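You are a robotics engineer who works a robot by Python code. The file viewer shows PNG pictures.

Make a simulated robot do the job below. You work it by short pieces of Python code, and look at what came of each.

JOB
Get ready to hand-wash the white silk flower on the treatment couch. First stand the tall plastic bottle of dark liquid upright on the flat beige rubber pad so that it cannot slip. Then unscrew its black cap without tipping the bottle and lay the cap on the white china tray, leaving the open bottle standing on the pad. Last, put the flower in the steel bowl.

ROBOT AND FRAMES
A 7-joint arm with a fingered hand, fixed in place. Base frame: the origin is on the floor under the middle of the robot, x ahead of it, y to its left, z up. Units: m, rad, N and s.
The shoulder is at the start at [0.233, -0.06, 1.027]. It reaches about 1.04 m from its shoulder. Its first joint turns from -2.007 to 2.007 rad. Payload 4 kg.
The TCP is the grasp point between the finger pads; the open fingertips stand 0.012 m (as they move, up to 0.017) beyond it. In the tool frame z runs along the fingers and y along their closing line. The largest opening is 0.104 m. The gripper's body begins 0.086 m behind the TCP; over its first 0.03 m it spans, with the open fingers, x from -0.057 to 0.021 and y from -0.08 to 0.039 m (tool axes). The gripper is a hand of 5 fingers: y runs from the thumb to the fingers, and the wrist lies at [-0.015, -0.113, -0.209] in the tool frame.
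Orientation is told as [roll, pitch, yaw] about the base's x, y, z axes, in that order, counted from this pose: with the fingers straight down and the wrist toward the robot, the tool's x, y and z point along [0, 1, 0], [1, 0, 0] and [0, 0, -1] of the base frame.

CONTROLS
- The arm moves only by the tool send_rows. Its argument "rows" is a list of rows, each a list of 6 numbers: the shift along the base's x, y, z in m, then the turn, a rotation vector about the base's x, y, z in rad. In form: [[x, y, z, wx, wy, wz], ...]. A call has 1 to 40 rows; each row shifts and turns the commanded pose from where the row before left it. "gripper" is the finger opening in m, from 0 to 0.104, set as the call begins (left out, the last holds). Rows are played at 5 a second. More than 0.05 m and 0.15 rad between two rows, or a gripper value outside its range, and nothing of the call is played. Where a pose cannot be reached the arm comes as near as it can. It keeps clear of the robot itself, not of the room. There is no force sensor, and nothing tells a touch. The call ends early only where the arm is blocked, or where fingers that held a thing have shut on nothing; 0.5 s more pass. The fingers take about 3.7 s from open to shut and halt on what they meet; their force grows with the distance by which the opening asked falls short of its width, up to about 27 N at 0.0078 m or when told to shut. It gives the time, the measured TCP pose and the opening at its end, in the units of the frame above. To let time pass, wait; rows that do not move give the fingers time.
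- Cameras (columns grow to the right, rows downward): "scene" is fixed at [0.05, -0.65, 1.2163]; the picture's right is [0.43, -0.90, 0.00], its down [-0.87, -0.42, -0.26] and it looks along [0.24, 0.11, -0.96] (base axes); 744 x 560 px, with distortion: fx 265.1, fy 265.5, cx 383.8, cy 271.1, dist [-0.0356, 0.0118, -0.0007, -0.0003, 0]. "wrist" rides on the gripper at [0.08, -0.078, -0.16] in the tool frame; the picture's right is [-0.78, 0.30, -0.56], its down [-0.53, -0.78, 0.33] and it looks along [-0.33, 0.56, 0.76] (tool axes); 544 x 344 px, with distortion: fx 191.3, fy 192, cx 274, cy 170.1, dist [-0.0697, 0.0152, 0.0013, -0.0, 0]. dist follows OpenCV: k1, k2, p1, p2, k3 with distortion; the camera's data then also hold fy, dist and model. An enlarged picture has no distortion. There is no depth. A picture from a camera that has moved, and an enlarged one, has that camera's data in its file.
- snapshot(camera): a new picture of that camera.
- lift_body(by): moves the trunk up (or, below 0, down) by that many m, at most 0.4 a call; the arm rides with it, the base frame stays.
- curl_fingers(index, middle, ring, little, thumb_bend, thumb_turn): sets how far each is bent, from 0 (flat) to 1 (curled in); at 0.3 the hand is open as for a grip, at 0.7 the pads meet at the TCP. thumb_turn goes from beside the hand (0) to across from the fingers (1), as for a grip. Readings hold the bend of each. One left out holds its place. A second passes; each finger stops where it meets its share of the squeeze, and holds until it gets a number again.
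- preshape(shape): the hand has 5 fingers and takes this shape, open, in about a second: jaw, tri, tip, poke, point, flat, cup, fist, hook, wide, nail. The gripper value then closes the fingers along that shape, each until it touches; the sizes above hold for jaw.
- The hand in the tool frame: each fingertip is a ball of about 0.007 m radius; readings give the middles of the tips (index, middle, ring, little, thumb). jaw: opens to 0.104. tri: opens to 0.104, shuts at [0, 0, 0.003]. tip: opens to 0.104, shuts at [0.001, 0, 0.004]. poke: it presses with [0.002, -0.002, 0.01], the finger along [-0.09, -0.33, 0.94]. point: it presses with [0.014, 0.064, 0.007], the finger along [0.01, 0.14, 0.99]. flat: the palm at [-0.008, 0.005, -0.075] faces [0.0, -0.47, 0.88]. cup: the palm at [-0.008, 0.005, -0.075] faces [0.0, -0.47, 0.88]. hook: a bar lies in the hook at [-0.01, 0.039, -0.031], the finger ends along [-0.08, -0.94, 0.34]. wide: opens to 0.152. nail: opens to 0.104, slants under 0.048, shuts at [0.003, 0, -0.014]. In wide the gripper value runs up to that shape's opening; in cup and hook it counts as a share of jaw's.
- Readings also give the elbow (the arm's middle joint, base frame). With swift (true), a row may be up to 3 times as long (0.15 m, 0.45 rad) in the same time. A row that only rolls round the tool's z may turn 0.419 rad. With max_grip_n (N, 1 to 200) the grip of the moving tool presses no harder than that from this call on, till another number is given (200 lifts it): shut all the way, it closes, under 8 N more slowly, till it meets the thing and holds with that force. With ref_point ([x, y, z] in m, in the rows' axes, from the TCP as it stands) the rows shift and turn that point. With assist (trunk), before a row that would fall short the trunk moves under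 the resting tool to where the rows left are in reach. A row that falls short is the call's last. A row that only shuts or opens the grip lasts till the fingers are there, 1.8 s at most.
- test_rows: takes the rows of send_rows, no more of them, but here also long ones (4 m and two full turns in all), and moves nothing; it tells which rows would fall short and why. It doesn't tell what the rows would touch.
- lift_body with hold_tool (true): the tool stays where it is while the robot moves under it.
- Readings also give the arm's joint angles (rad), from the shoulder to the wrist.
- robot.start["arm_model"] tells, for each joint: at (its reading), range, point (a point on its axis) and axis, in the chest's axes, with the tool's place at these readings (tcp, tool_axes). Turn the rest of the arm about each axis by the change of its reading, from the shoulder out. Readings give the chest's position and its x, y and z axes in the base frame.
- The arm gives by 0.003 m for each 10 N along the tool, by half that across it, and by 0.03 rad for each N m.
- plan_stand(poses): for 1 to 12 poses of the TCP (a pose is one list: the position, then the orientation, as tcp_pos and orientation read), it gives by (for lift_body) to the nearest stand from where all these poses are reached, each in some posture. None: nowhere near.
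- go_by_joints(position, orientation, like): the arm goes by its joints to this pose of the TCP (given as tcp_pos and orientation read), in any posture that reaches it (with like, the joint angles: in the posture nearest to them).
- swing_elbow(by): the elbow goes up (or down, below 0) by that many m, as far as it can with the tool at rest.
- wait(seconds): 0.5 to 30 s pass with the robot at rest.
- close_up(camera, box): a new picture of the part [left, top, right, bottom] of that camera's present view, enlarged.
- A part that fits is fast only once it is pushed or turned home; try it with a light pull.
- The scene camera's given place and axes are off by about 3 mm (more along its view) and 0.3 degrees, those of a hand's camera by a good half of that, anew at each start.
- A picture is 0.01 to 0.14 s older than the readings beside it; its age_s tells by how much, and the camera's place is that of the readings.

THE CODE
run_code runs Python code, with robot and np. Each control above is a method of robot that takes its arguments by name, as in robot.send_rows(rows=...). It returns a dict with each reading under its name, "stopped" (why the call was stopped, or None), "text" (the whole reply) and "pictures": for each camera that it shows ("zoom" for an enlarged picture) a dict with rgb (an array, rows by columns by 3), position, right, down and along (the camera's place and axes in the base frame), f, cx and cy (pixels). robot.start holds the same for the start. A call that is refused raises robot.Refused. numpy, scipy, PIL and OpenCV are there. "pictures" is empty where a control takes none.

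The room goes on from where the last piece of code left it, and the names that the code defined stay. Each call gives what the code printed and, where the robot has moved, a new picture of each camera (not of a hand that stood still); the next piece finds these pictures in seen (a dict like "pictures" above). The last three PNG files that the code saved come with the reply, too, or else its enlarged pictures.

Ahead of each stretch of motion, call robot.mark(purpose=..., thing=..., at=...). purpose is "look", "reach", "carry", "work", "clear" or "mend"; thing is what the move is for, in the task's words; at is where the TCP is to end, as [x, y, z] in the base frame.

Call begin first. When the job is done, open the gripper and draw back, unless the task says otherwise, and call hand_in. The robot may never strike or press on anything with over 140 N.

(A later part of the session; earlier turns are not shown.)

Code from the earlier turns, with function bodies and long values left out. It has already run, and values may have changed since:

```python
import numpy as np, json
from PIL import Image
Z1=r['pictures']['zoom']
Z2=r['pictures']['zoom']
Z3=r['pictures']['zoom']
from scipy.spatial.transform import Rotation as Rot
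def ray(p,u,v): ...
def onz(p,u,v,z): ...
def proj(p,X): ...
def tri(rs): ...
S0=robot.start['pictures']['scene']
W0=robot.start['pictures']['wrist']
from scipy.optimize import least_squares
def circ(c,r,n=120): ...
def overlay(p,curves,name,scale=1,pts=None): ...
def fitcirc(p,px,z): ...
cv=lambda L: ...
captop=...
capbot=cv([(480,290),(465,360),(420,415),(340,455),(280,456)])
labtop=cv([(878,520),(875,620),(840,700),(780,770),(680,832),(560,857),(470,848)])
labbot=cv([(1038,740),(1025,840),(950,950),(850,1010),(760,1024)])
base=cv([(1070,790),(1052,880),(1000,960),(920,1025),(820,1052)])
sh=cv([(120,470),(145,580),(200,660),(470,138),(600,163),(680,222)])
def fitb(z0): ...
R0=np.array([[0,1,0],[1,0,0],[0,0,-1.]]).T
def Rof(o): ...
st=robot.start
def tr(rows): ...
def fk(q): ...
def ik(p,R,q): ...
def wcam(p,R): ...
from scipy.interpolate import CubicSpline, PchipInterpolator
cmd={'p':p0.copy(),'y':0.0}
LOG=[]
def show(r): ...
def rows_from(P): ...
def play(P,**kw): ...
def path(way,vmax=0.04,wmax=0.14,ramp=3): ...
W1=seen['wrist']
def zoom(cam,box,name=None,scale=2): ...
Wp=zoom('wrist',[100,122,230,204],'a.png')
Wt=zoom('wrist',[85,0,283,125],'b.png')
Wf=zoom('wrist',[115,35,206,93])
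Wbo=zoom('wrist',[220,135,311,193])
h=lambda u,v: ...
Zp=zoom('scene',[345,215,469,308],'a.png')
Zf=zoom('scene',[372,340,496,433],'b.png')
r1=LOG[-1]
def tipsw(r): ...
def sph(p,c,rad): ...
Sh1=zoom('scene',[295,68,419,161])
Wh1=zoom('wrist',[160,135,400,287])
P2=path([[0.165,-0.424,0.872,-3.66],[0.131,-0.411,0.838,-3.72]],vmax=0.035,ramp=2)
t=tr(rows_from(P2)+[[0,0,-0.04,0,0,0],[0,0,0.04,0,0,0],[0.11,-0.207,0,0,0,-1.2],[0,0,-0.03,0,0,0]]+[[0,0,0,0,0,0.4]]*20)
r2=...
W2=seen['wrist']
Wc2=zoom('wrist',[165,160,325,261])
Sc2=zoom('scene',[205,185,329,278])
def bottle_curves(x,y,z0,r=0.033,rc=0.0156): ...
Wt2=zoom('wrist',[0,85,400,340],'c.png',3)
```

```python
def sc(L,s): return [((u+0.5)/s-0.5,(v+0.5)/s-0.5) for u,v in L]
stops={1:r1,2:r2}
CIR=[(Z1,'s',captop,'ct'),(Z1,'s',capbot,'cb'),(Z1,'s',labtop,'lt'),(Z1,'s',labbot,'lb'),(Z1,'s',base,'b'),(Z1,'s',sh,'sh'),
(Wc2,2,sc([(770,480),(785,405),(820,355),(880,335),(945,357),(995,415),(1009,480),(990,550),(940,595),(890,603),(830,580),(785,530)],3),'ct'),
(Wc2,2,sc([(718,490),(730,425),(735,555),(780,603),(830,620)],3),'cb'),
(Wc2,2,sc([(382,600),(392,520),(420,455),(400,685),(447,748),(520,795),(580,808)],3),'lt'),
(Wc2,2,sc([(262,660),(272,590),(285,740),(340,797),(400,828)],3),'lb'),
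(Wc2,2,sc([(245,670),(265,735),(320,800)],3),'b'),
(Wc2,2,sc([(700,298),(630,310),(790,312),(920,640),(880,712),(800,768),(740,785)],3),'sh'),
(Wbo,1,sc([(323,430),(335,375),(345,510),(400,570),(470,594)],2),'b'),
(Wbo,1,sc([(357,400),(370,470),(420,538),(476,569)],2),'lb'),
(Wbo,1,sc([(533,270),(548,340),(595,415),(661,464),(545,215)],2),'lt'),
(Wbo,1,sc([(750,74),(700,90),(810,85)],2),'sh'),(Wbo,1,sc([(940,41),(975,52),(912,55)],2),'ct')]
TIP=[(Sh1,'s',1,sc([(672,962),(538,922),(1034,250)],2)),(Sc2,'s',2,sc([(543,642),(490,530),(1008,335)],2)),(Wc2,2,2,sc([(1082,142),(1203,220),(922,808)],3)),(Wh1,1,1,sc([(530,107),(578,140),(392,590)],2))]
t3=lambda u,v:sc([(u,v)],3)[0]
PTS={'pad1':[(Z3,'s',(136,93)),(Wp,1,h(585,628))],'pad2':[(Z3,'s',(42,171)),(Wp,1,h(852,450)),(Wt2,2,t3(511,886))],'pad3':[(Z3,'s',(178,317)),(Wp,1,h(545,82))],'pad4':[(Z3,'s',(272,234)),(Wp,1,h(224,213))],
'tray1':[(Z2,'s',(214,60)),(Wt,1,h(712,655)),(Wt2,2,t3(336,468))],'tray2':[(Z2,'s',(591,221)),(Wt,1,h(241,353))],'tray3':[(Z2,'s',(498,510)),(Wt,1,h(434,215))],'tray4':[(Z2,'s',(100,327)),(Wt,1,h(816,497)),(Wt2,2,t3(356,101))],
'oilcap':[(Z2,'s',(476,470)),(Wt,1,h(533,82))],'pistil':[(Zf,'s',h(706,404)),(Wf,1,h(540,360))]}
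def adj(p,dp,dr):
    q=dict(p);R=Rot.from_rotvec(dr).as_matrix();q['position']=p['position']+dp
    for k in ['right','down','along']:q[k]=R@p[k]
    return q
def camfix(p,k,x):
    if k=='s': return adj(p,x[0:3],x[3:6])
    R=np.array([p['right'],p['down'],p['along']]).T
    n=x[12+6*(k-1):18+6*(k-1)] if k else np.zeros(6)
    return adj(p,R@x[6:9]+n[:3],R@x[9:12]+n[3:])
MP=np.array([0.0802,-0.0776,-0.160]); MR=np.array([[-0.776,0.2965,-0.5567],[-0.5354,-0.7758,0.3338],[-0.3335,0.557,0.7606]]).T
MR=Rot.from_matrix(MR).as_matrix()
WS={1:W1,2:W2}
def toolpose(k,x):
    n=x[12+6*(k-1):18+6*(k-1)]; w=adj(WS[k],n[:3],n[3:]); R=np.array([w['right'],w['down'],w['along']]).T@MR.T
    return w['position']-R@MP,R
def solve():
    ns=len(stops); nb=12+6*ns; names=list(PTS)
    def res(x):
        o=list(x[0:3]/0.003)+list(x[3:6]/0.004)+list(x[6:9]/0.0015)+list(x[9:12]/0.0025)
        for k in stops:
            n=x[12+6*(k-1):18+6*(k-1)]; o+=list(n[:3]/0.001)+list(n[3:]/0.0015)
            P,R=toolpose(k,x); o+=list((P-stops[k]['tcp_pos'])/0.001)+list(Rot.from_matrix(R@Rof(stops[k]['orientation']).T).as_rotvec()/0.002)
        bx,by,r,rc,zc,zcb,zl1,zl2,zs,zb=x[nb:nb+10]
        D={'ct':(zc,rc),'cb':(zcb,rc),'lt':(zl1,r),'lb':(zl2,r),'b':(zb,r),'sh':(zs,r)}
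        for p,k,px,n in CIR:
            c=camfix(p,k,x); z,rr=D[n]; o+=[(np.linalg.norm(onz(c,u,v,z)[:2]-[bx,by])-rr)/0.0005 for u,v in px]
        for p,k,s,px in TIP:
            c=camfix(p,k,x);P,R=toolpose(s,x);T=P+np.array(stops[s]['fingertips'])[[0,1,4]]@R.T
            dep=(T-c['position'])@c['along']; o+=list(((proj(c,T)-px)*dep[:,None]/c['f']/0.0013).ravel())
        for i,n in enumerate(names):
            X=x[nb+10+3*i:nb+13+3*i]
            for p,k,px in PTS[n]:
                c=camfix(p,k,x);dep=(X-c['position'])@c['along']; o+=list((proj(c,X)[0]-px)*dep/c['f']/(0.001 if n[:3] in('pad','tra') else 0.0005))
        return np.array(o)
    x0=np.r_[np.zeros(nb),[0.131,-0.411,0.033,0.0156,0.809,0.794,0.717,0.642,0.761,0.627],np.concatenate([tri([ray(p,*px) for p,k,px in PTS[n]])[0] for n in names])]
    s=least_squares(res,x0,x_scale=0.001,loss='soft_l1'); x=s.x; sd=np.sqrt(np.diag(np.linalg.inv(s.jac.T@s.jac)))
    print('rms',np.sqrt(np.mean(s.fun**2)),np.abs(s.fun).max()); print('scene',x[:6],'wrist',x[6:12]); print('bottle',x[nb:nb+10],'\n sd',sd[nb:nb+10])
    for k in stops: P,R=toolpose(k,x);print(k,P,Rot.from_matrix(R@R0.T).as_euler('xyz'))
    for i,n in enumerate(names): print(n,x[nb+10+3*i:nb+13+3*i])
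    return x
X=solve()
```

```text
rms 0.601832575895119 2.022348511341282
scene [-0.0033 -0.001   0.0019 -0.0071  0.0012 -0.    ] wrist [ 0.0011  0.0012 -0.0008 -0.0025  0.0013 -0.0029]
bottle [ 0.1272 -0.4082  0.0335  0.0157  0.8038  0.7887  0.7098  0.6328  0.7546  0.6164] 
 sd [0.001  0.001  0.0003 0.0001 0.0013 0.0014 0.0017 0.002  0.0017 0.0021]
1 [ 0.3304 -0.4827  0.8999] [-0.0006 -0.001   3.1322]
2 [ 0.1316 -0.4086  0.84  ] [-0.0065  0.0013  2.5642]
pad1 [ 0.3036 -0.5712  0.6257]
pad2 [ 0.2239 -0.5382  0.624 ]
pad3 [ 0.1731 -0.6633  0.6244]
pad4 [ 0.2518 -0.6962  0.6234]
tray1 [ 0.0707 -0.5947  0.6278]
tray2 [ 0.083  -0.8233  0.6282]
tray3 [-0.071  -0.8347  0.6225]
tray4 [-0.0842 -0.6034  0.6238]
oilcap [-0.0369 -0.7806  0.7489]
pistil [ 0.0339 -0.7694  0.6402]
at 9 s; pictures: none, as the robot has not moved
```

```python
robot.mark(purpose='reach',thing='black cap of the tall plastic bottle',at=[0.127,-0.408,0.7985])
r=play(path([[0.1267,-0.4102,0.7975,-3.72]],vmax=0.016,ramp=1),gripper=0.046); r3=r
Wc3=zoom('wrist',[185,160,325,249]); Sc3=zoom('scene',[215,190,339,283])
nb=24; B=X[nb:nb+10].copy()
def bc(B,d=np.zeros(3)): return [circ(np.array([B[0],B[1],z])+d,r_) for z,r_ in [(B[4],B[3]),(B[5],B[3]),(B[6],B[2]),(B[9],B[2])]]
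c=camfix(Wc3,0,X); overlay(c,bc(B)+[sph(c,t,0.007) for t in tipsw(r3)[[0,1,4]]],'a.png',2)
c=camfix(Sc3,'s',X); overlay(c,bc(B)+[sph(c,t,0.007) for t in tipsw(r3)[[0,1,4]]],'b.png',2)
def campose(w):
    R=np.array([w['right'],w['down'],w['along']]).T@MR.T
    return w['position']-R@MP,Rot.from_matrix(R@R0.T).as_euler('xyz')
print(campose(Wc3))
```

```text
{'stopped': None, 't': 10.6, 'tcp_pos': [0.1273, -0.4087, 0.7979], 'orientation': [-0.007, 0.0, 2.564], 'finger_gap': 0.0463, 'bend': [0.52, 0.52, 0.95, 0.96, 0.52, 1.0], 'joint angles': [0.656, 1.058, -1.175, 2.311, 0.578, 0.705, 1.489], 'elbow': [0.5115, -0.318, 1.2223], 'chest position': [0.2336, -0.0005, 1.0257]}
tips [[0.0094, 0.0305, 0.0041], [-0.009, 0.0308, 0.0037], [-0.0251, -0.0067, -0.0551], [-0.0368, -0.0081, -0.0621], [0.0, -0.0309, 0.0034]]
cmd [ 0.1267 -0.4102  0.7975] -3.72
(array([ 0.1272, -0.4076,  0.7999]), array([-0.0051,  0.0002,  2.5625]))
at 11 s; pictures: scene, wrist, a.png, b.png
```

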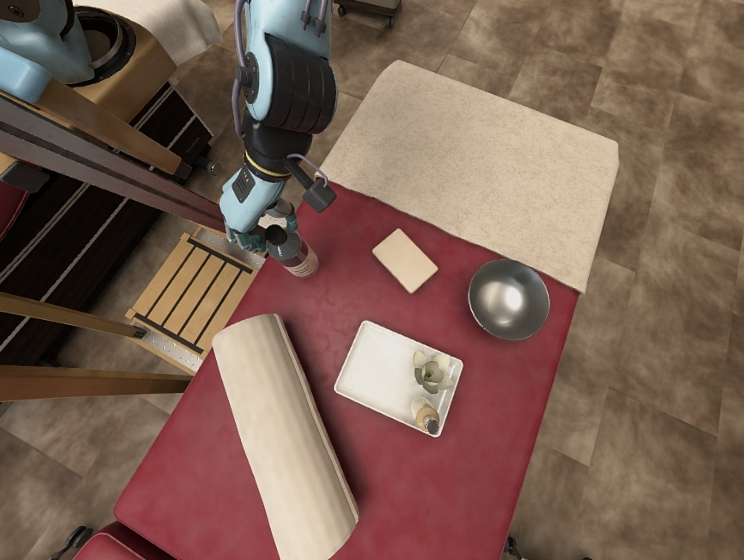

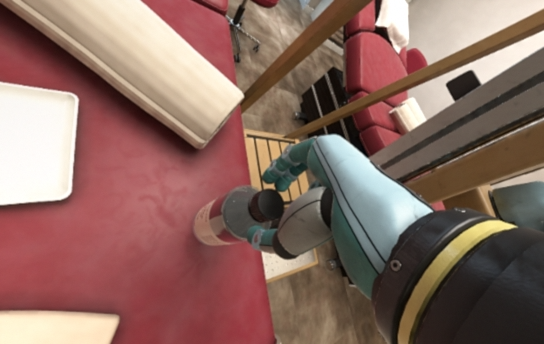

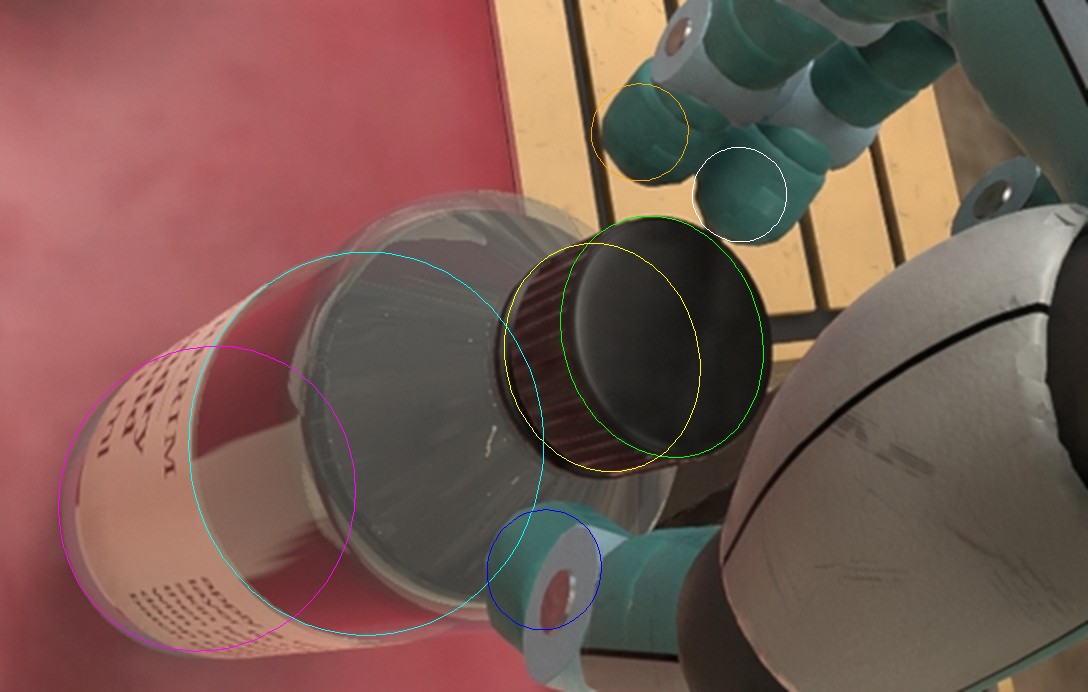

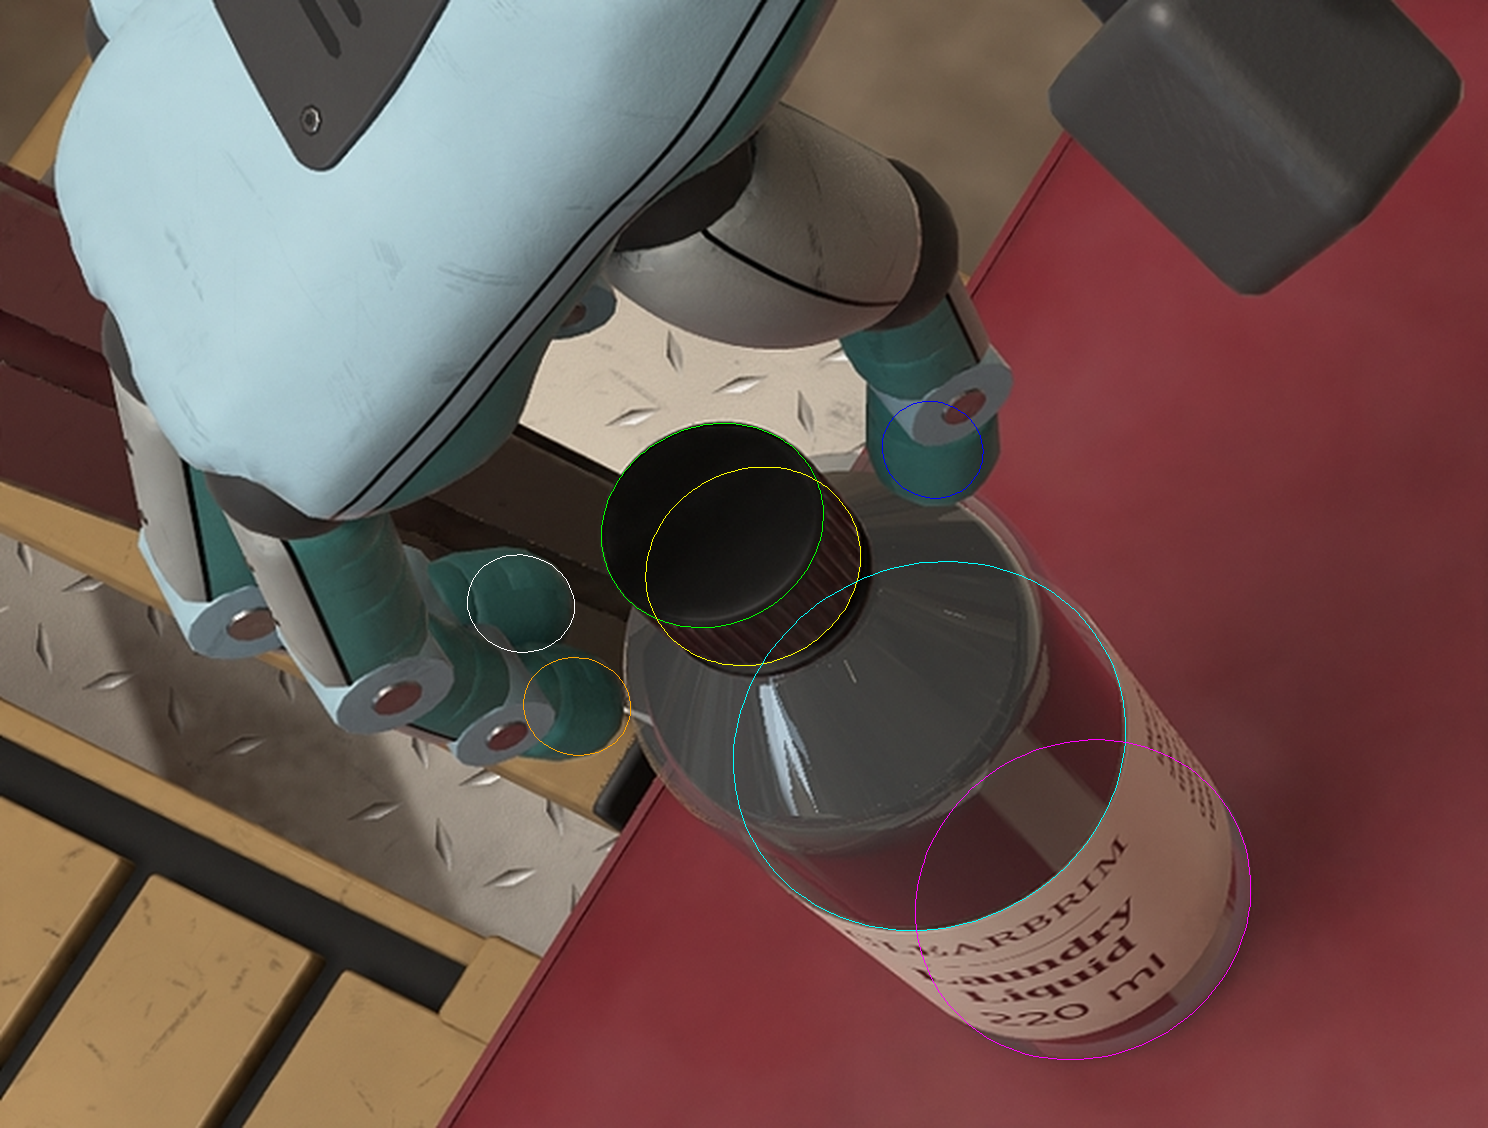

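```python
r=play([[*cmd['p'],cmd['y']]],gripper=0.0); r4=r
Wc4=zoom('wrist',[185,160,325,249]); Sc4=zoom('scene',[215,190,339,283])
c=camfix(Wc4,0,X); overlay(c,bc(B)+[sph(c,t,0.007) for t in tipsw(r4)[[0,1,4]]],'a.png',2)
c=camfix(Sc4,'s',X); overlay(c,bc(B)+[sph(c,t,0.007) for t in tipsw(r4)[[0,1,4]]],'b.png',2)
print(campose(Wc4))
```

```text
{'stopped': None, 't': 12.7, 'tcp_pos': [0.127, -0.4092, 0.7977], 'orientation': [-0.005, 0.0, 2.564], 'finger_gap': 0.022, 'bend': [0.62, 0.62, 1.0, 1.0, 0.6, 1.0], 'joint angles': [0.658, 1.059, -1.175, 2.309, 0.578, 0.705, 1.487], 'elbow': [0.509, -0.321, 1.2218], 'chest position': [0.2336, -0.0006, 1.0257]}
tips [[0.009, 0.0166, 0.0043], [-0.0093, 0.0169, 0.0023], [-0.0244, -0.0069, -0.0619], [-0.0362, -0.0068, -0.0676], [0.0001, -0.0213, 0.0032]]
cmd [ 0.1267 -0.4102  0.7975] -3.72
(array([ 0.1269, -0.4081,  0.7996]), array([-0.0047,  0.0005,  2.5625]))
at 13 s; pictures: scene, wrist, a.png, b.png
```

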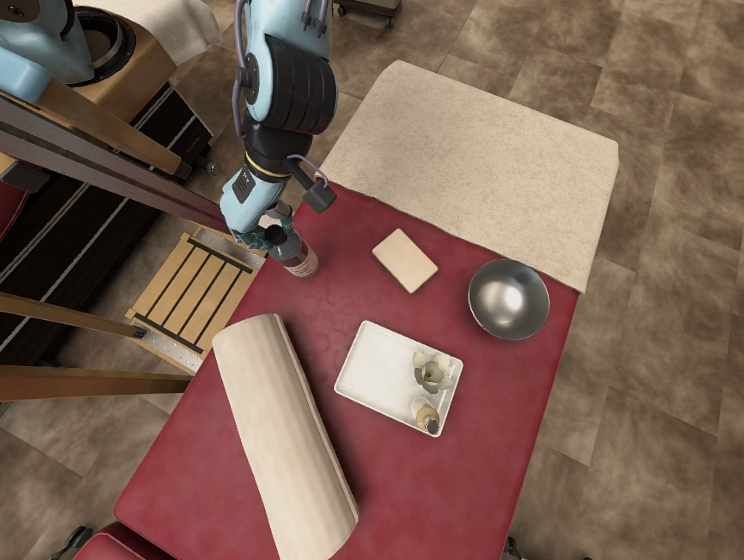

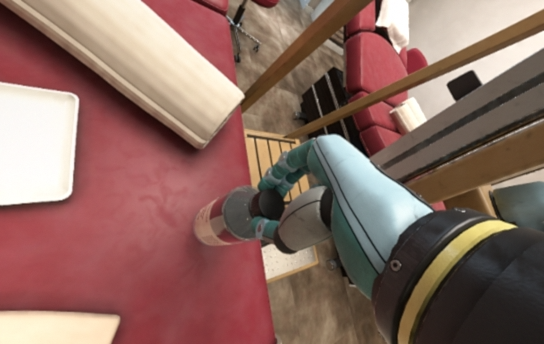

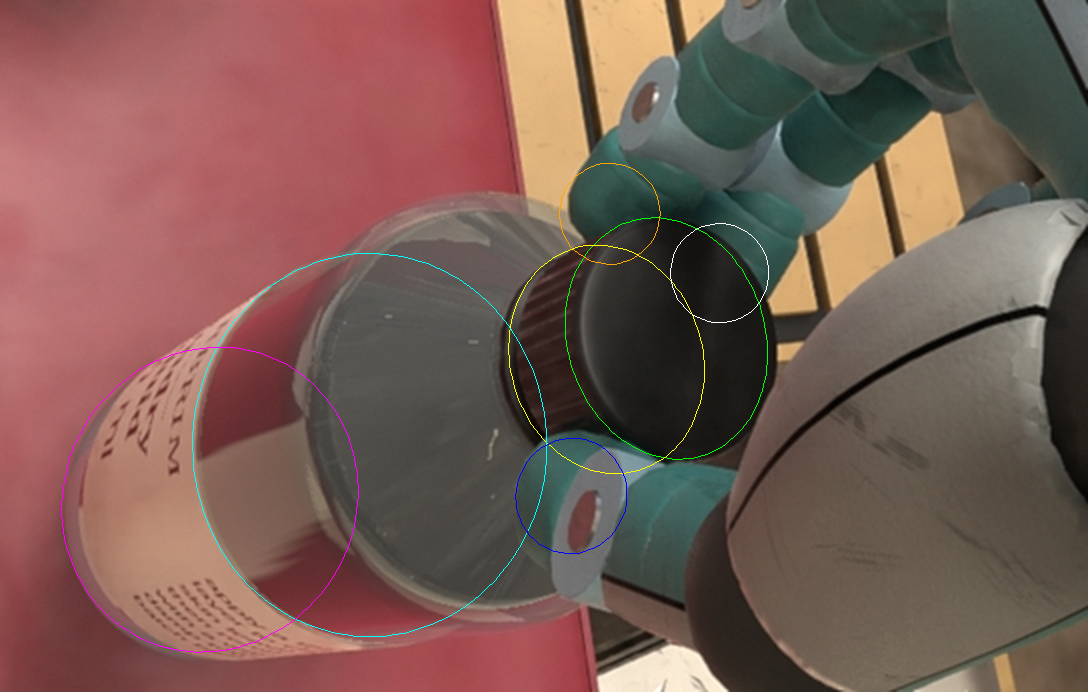

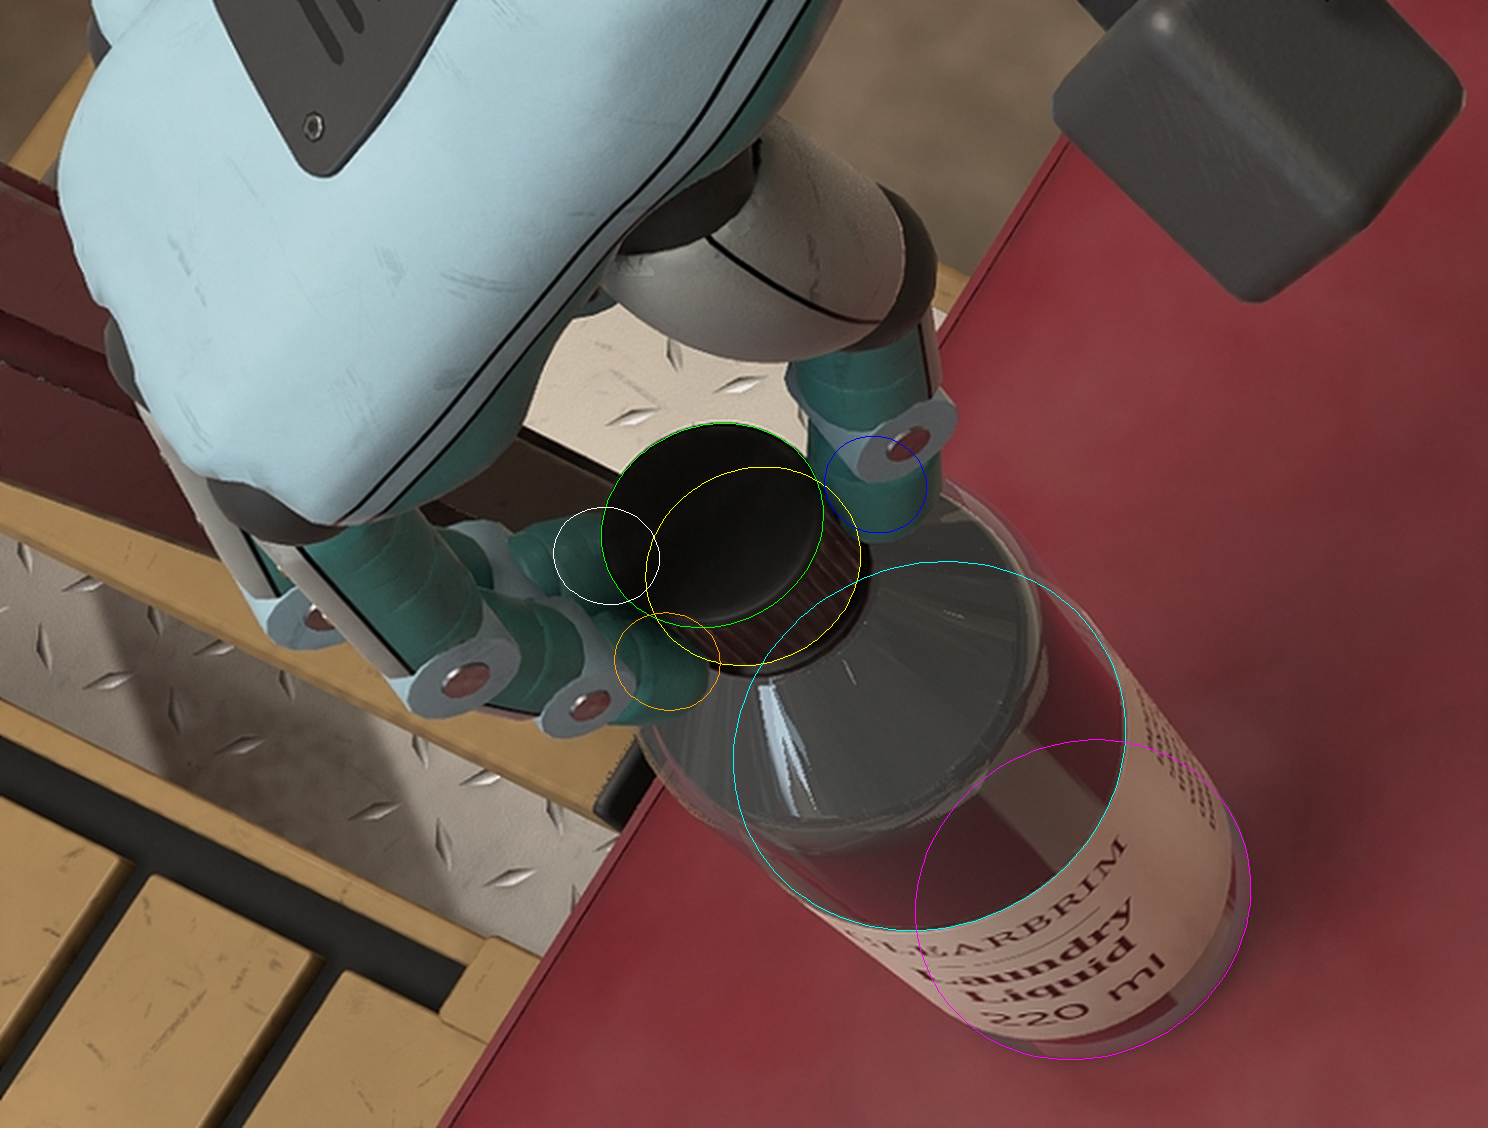

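```python
c=camfix(Zp,'s',X); pc=np.array([onz(c,*h(*a),0.624) for a in [(641,168),(323,440),(792,946),(1114,651)]]); print(pc,pc.mean(0))
PC=pc.mean(0)
P3=path([[0.128,-0.413,0.822,-3.74],[0.180,-0.510,0.845,-4.3],[PC[0]-0.003,PC[1]+0.003,0.837,-4.82],[PC[0]-0.0005,PC[1]-0.0015,0.823,-4.85]],vmax=0.022,wmax=0.11,ramp=3)
t=tr(rows_from(P3)); print(len(P3),t)
robot.mark(purpose='carry',thing='tall plastic bottle onto the beige rubber pad',at=[float(PC[0]),float(PC[1]),0.81])
if t.startswith('every'):
    r=play(P3); r5=r
    Wc5=zoom('wrist',[185,160,325,249],'a.png'); Sc5=zoom('scene',[335,190,469,300],'b.png'); Wd5=zoom('wrist',[130,150,330,290],'c.png')
    print(campose(Wc5))
```

```text
[[ 0.3047 -0.5701  0.624 ]
 [ 0.2242 -0.538   0.624 ]
 [ 0.172  -0.6634  0.624 ]
 [ 0.2526 -0.696   0.624 ]] [ 0.2384 -0.6169  0.624 ]
15 every row is in reach
fingertips at the last pose, as now bent (base frame): [[0.231, -0.599, 0.819], [0.249, -0.602, 0.82], [0.262, -0.628, 0.885], [0.273, -0.629, 0.891], [0.235, -0.638, 0.82]]
{'stopped': 'stopped in row 7: the held thing left the tool; the commanded pose is now the measured one', 't': 14.6, 'tcp_pos': [0.1726, -0.4938, 0.8454], 'orientation': [0.0, -0.006, 2.062], 'finger_gap': 0.0, 'bend': [0.69, 0.7, 0.95, 0.96, 0.7, 1.0], 'joint angles': [0.726, 1.148, -1.276, 1.915, 0.579, 1.337, 1.925], 'elbow': [0.5019, -0.3504, 1.1909], 'chest position': [0.2336, -0.0007, 1.0257]}
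tips [[0.0088, 0.0084, 0.0036], [-0.0086, 0.0065, 0.0041], [-0.0249, -0.007, -0.0559], [-0.0362, -0.0082, -0.0619], [0.0001, -0.0069, 0.0024]]
cmd [ 0.2379 -0.6184  0.823 ] -4.85
t: 14.6
tcp_pos: [0.1726, -0.4938, 0.8454]
orientation: [0.0, -0.006, 2.062]
finger_gap: 0.0
shape: tri
bend: [0.69, 0.7, 0.95, 0.96, 0.7, 1.0]
fingertips: [[0.0088, 0.0084, 0.0036], [-0.0086, 0.0065, 0.0041], [-0.0249, -0.007, -0.0559], [-0.0362, -0.0082, -0.0619], [0.0001, -0.0069, 0.0024]]
joint angles: [0.726, 1.148, -1.276, 1.915, 0.579, 1.337, 1.925]
elbow: [0.5019, -0.3504, 1.1909]
joints allow a turn about the tool's z of: [1.571, -6.283]
trunk travel left (down, up): [-0.561, 0.349]
chest position: [0.2336, -0.0007, 1.0257]
chest axes: [[1.0, 0.0002, -0.0008], [-0.0002, 1.0, 0.0012], [0.0008, -0.0012, 1.0]]
stopped in row 7: the held thing left the tool; the commanded pose is now the measured one
(array([ 0.1723, -0.4942,  0.8457]), array([-0.0015, -0.0038,  2.0607]))
at 15 s; pictures: scene, wrist, a.png, b.png, c.png
```

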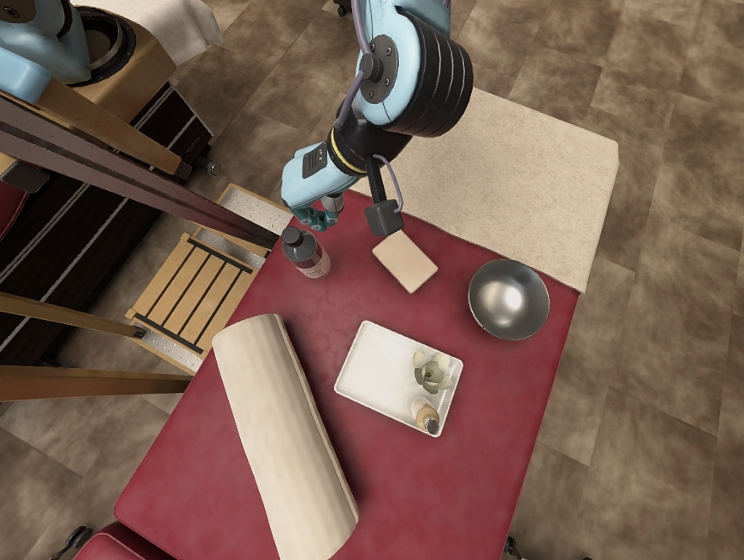

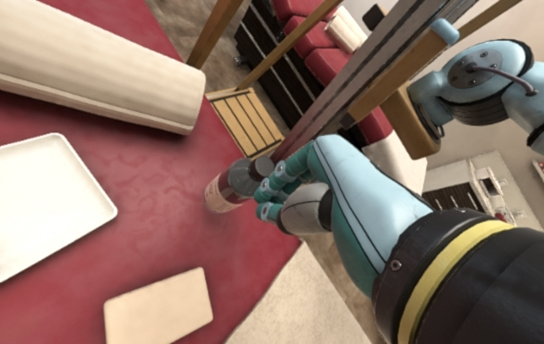

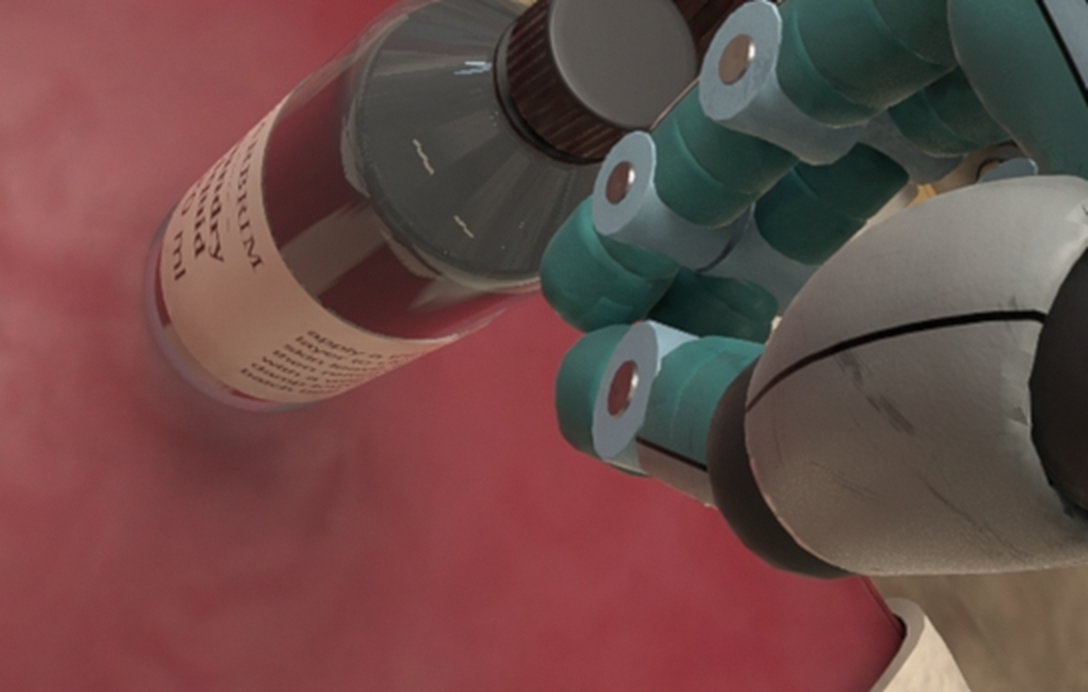

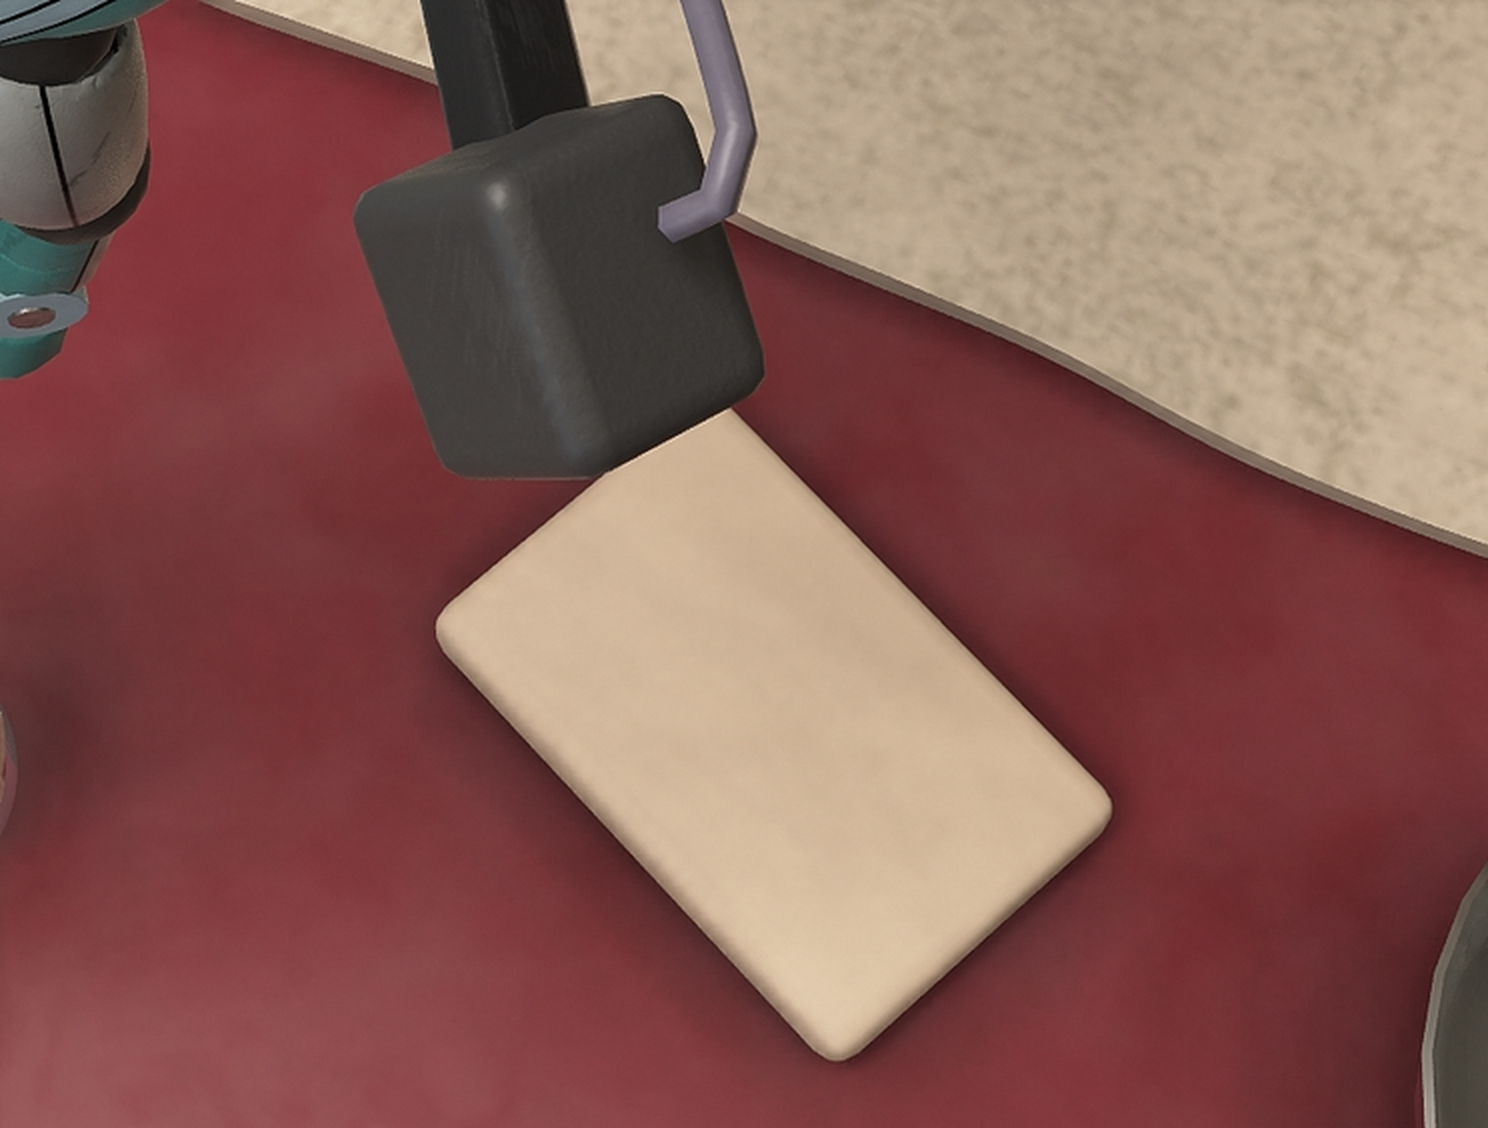

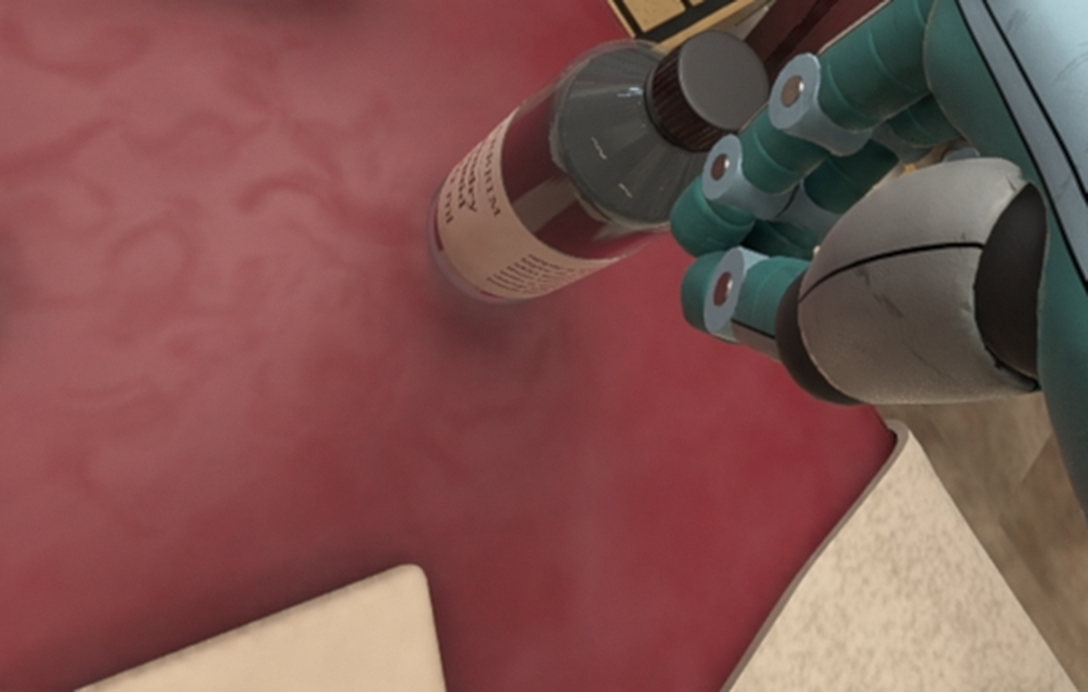

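```python
Sb5=zoom('scene',[245,205,369,298]); Wb5=zoom('wrist',[180,145,300,221])
c1=camfix(Sb5,'s',X); c2=camfix(Wd5,0,X)
print(fitcirc(c2,sc([(679,70),(690,42),(715,30),(748,42),(767,75),(765,105),(700,115),(684,95)],2),B[4]))
a,_=fitcirc(c2,sc([(679,70),(690,42),(715,30),(748,42),(767,75),(765,105),(700,115),(684,95)],2),B[4])
d=np.array([a[0]-B[0],a[1]-B[1],0])
overlay(c1,bc(B,d),'a.png',2); overlay(camfix(Wb5,0,X),bc(B,d),'b.png',2)
SF=camfix(S0,'s',X)
print('roll corner',onz(SF,276,314,0.68),onz(SF,213,342,0.66),onz(SF,358,520,0.66))
```

```text
(array([ 0.1372, -0.4368,  0.0154]), np.float64(0.0007311984572310332))
roll corner [ 0.0025 -0.4337  0.68  ] [-0.1056 -0.3384  0.66  ] [-0.2482 -0.7462  0.66  ]
at 15 s; pictures: a.png, b.png
```

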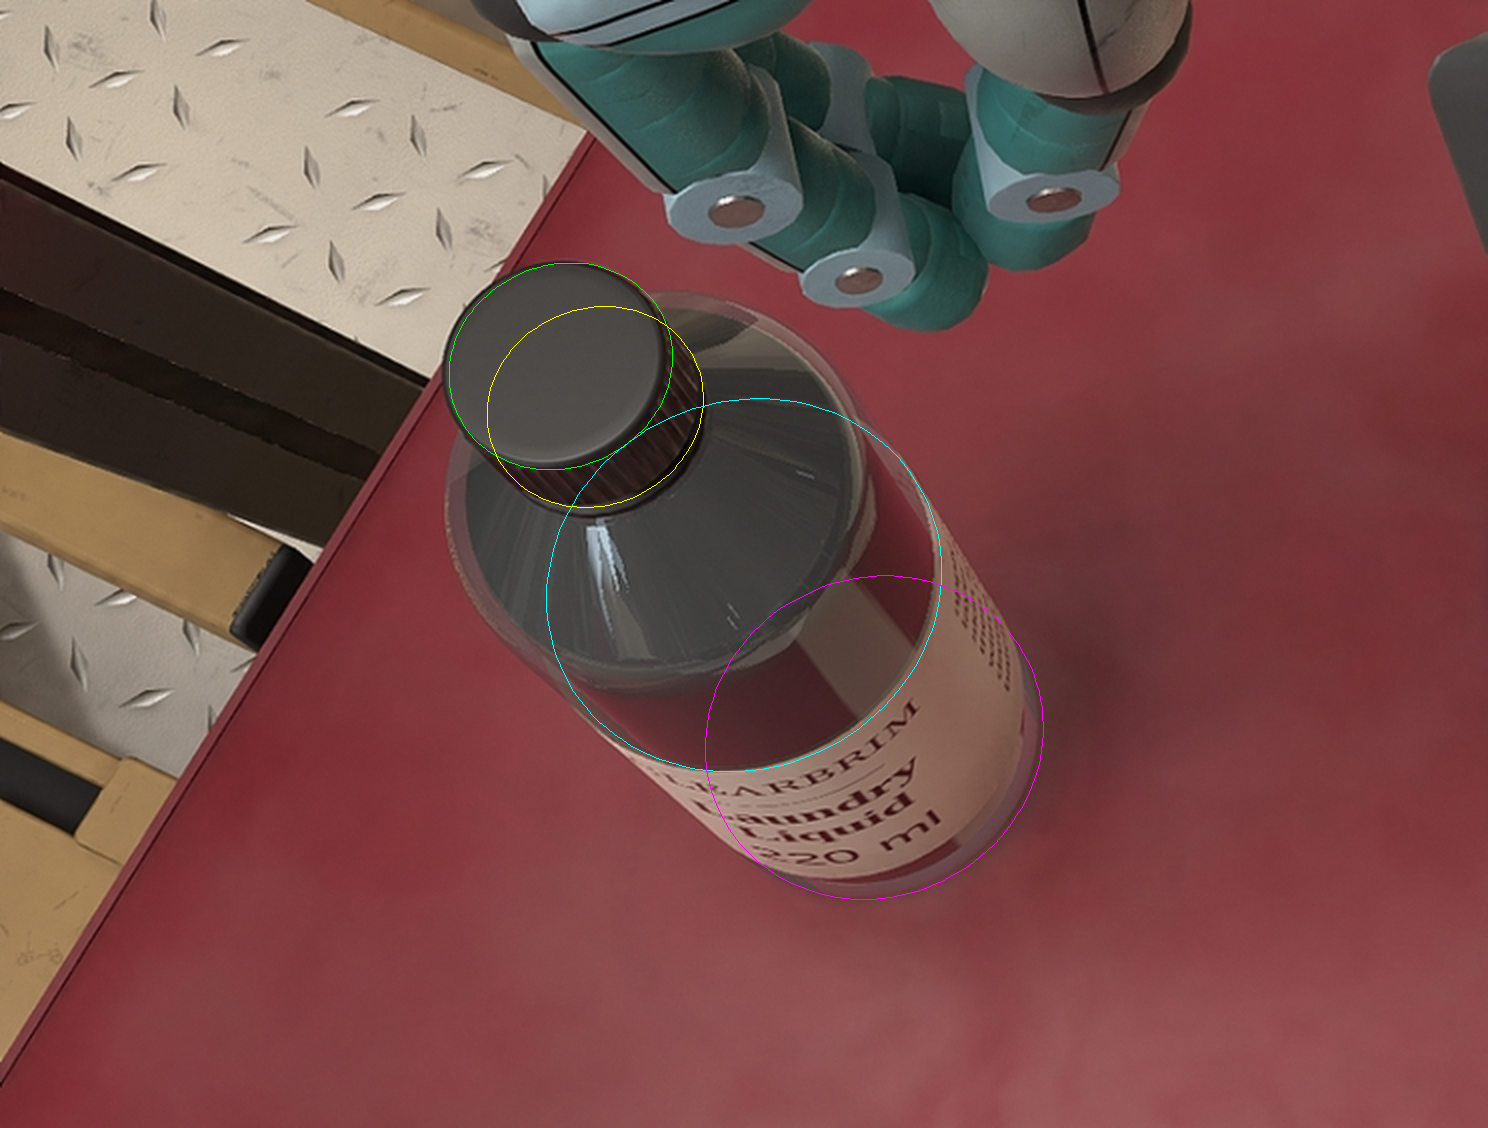

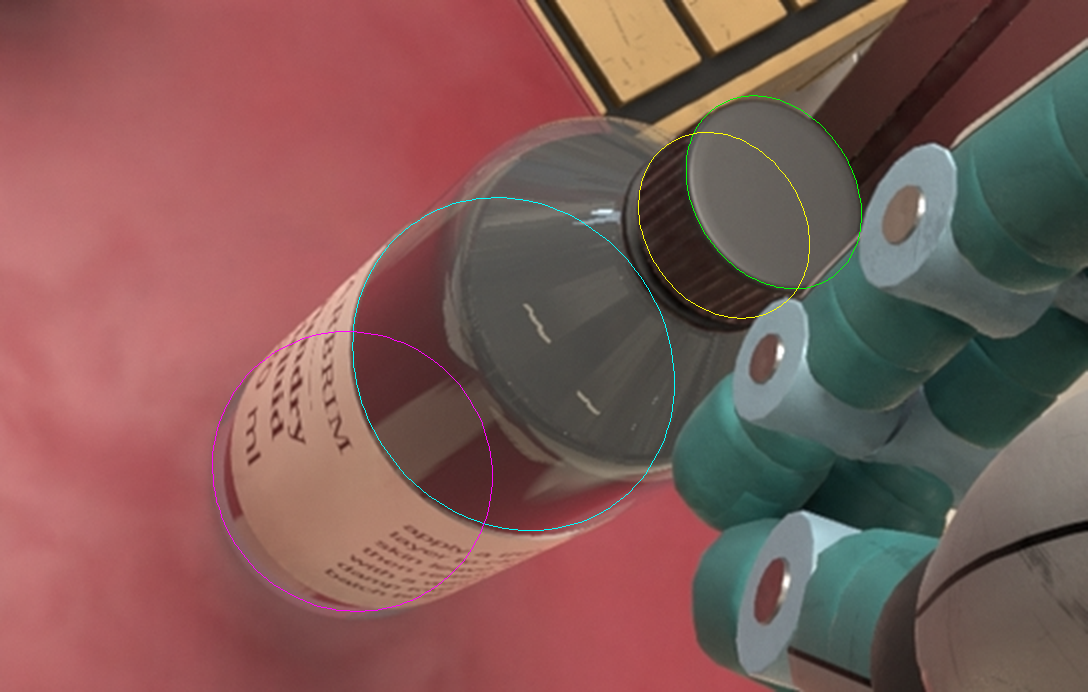

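```python
BN=np.array([0.137,-0.4365])
def Rs(s): return Rof([0,0,s[3]])@Rot.from_rotvec([0,s[4],0]).as_matrix()@Rot.from_rotvec([s[5],0,0]).as_matrix()
C={'s':np.array([0.1725,-0.494,0.8455,2.0613-2*np.pi,0,0]),'R':Rof([-0.0008,-0.005,2.0613])}
def show(r):
    print({k:r.get(k) for k in ['stopped','t','tcp_pos','orientation','finger_gap','bend','joint angles','elbow','chest position']}); print('tips',r.get('fingertips')); print('cmd',C['s'],'err',np.array(r['tcp_pos'])-C['s'][:3],Rot.from_matrix(Rof(r['orientation'])@C['R'].T).as_rotvec()); LOG.append(r)
def rows_from(P):
    p=C['s'][:3];R=C['R'];rows=[]
    for s in P:
        R2=Rs(s); rows.append([float(v) for v in np.r_[s[:3]-p,Rot.from_matrix(R2@R.T).as_rotvec()]]); p=s[:3];R=R2
    return rows
pad6=lambda w:np.r_[w,np.zeros(6-len(w))]
def play(P,**kw):
    P=np.array([pad6(s) for s in P]); r=robot.send_rows(rows=rows_from(P),**kw); C['s']=P[-1].copy();C['R']=Rs(P[-1]); show(r)
    if r['stopped'] or 'short' in r['text']: print(r['text'])
    return r
def path(way,vmax=0.04,wmax=0.14,ramp=2,start=None):
    W=np.array([C['s'] if start is None else pad6(start)]+[pad6(w) for w in way])
    cost=lambda D:np.maximum(np.linalg.norm(D[:,:3],axis=1)/vmax,np.linalg.norm(D[:,3:],axis=1)/wmax)
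    s=np.r_[0,np.cumsum(cost(np.diff(W,axis=0)))]
    f=PchipInterpolator(s,W); u=np.linspace(0,s[-1],2000); Q=f(u)
    L=np.r_[0,np.cumsum(cost(np.diff(Q,axis=0)))]
    n=1
    while True:
        w=np.array([min(1,(i+1)/(ramp+0.5),(n-i)/(ramp+0.5)) for i in range(n)])
        if w.sum()>=L[-1]:break
        n+=1
    return f(np.interp(np.cumsum(w)/w.sum()*L[-1],L,u))
YS=-4.22; av=Rs([0,0,0,YS,np.pi/2,0])[:,2]; print(av)
G=np.r_[BN,0.72]+0.008*av
P4=path([[*(G-0.075*av+[0.012,-0.022,0.085]),YS,0.75],[*(G-0.068*av+[0,0,0.012]),YS,1.45],[*(G-0.035*av),YS,np.pi/2],[*G,YS,np.pi/2]],vmax=0.022)
JT=np.array([[0.006,0.059,0.003],[-0.011,0.059,0.004],[-0.028,0.06,0],[-0.043,0.057,-0.019],[0,-0.06,0.002],[0,-0.06,-0.025],[0,-0.04,-0.06],[-0.05,0.05,-0.04],[0.01,0.055,-0.03],[-0.008,0.005,-0.075]])
def bdist(Q,bxy,z0=0.615):
    zz=np.linspace(0,0.189,64); rr=np.interp(zz,[0,0.14,0.168,0.189],[0.0335,0.0335,0.016,0.016])
    rad=np.linalg.norm(Q[:,:2]-bxy,axis=1)
    return np.min(np.hypot(np.maximum(rad[:,None]-rr,0),Q[:,2:3]-z0-zz),axis=1)
for s in P4: print(s.round(3),(bdist(s[:3]+JT@Rs(s).T,BN).min()-0.008).round(3),(s[:3]+Rs(s)@[-0.015,-0.113,-0.209]).round(3))
G2=np.r_[PC[:2],0.732]+0.008*av
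rest=[np.r_[G+[0,0,0.03],YS,np.pi/2,0],np.r_[G2+[0,0,0.02],YS,np.pi/2,0],np.r_[G2,YS,np.pi/2,0],np.r_[G2-0.06*av+[0,0,0.03],YS,1.4,0],np.r_[G2-0.05*av+[0,0,0.12],-4.5,0.7,0],np.r_[PC[:2],0.85,-4.85,0,0],np.r_[PC[:2],0.81,-4.85,0,0]]
print(tr(rows_from(list(P4[::2])+[P4[-1]]+rest)+[[0,0,0,0,0,1.0]]*7))
```

```text
[-0.8812 -0.4727 -0.    ]
[ 0.177 -0.488  0.844 -4.222  0.053  0.   ] 0.028 [ 0.253 -0.575  1.052]
[ 0.185 -0.475  0.84  -4.221  0.159  0.   ] 0.026 [ 0.28  -0.552  1.044]
[ 0.194 -0.461  0.834 -4.221  0.291  0.   ] 0.026 [ 0.313 -0.526  1.03 ]
[ 0.201 -0.448  0.827 -4.22   0.423  0.   ] 0.031 [ 0.342 -0.501  1.011]
[ 0.205 -0.438  0.818 -4.22   0.555  0.   ] 0.037 [ 0.367 -0.479  0.988]
[ 0.208 -0.43   0.809 -4.22   0.687  0.   ] 0.043 [ 0.388 -0.461  0.961]
[ 0.208 -0.424  0.8   -4.22   0.819  0.   ] 0.048 [ 0.405 -0.447  0.931]
[ 0.207 -0.419  0.787 -4.22   0.952  0.   ] 0.046 [ 0.418 -0.434  0.896]
[ 0.204 -0.415  0.773 -4.22   1.084  0.   ] 0.042 [ 0.427 -0.424  0.858]
[ 0.201 -0.412  0.758 -4.22   1.216  0.   ] 0.04 [ 0.432 -0.416  0.817]
[ 0.196 -0.409  0.743 -4.22   1.348  0.   ] 0.041 [ 0.432 -0.411  0.775]
[ 0.187 -0.409  0.729 -4.22   1.479  0.   ] 0.038 [ 0.425 -0.41   0.733]
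[ 0.17  -0.418  0.721 -4.22   1.556  0.   ] 0.027 [ 0.408 -0.419  0.709]
[ 0.152 -0.429  0.72  -4.22   1.571  0.   ] 0.019 [ 0.39  -0.429  0.705]
[ 0.137 -0.436  0.72  -4.22   1.571  0.   ] 0.018 [ 0.375 -0.437  0.705]
[ 0.13  -0.44   0.72  -4.22   1.571  0.   ] 0.017 [ 0.368 -0.441  0.705]
would fall short: row 6, 7, 8, 9, 10, 11, 12, 13 (row 6: the arm would meet the robot's body; short by 0.005 m and 0.035 rad; another posture of the arm reaches the last pose; with assist the robot looks for a place from which the rows are in reach)
fingertips at the last pose, as now bent (base frame): [[0.229, -0.617, 0.806], [0.243, -0.609, 0.806], [0.263, -0.608, 0.867], [0.274, -0.604, 0.873], [0.24, -0.619, 0.807]]
at 15 s; pictures: scene, wrist
```

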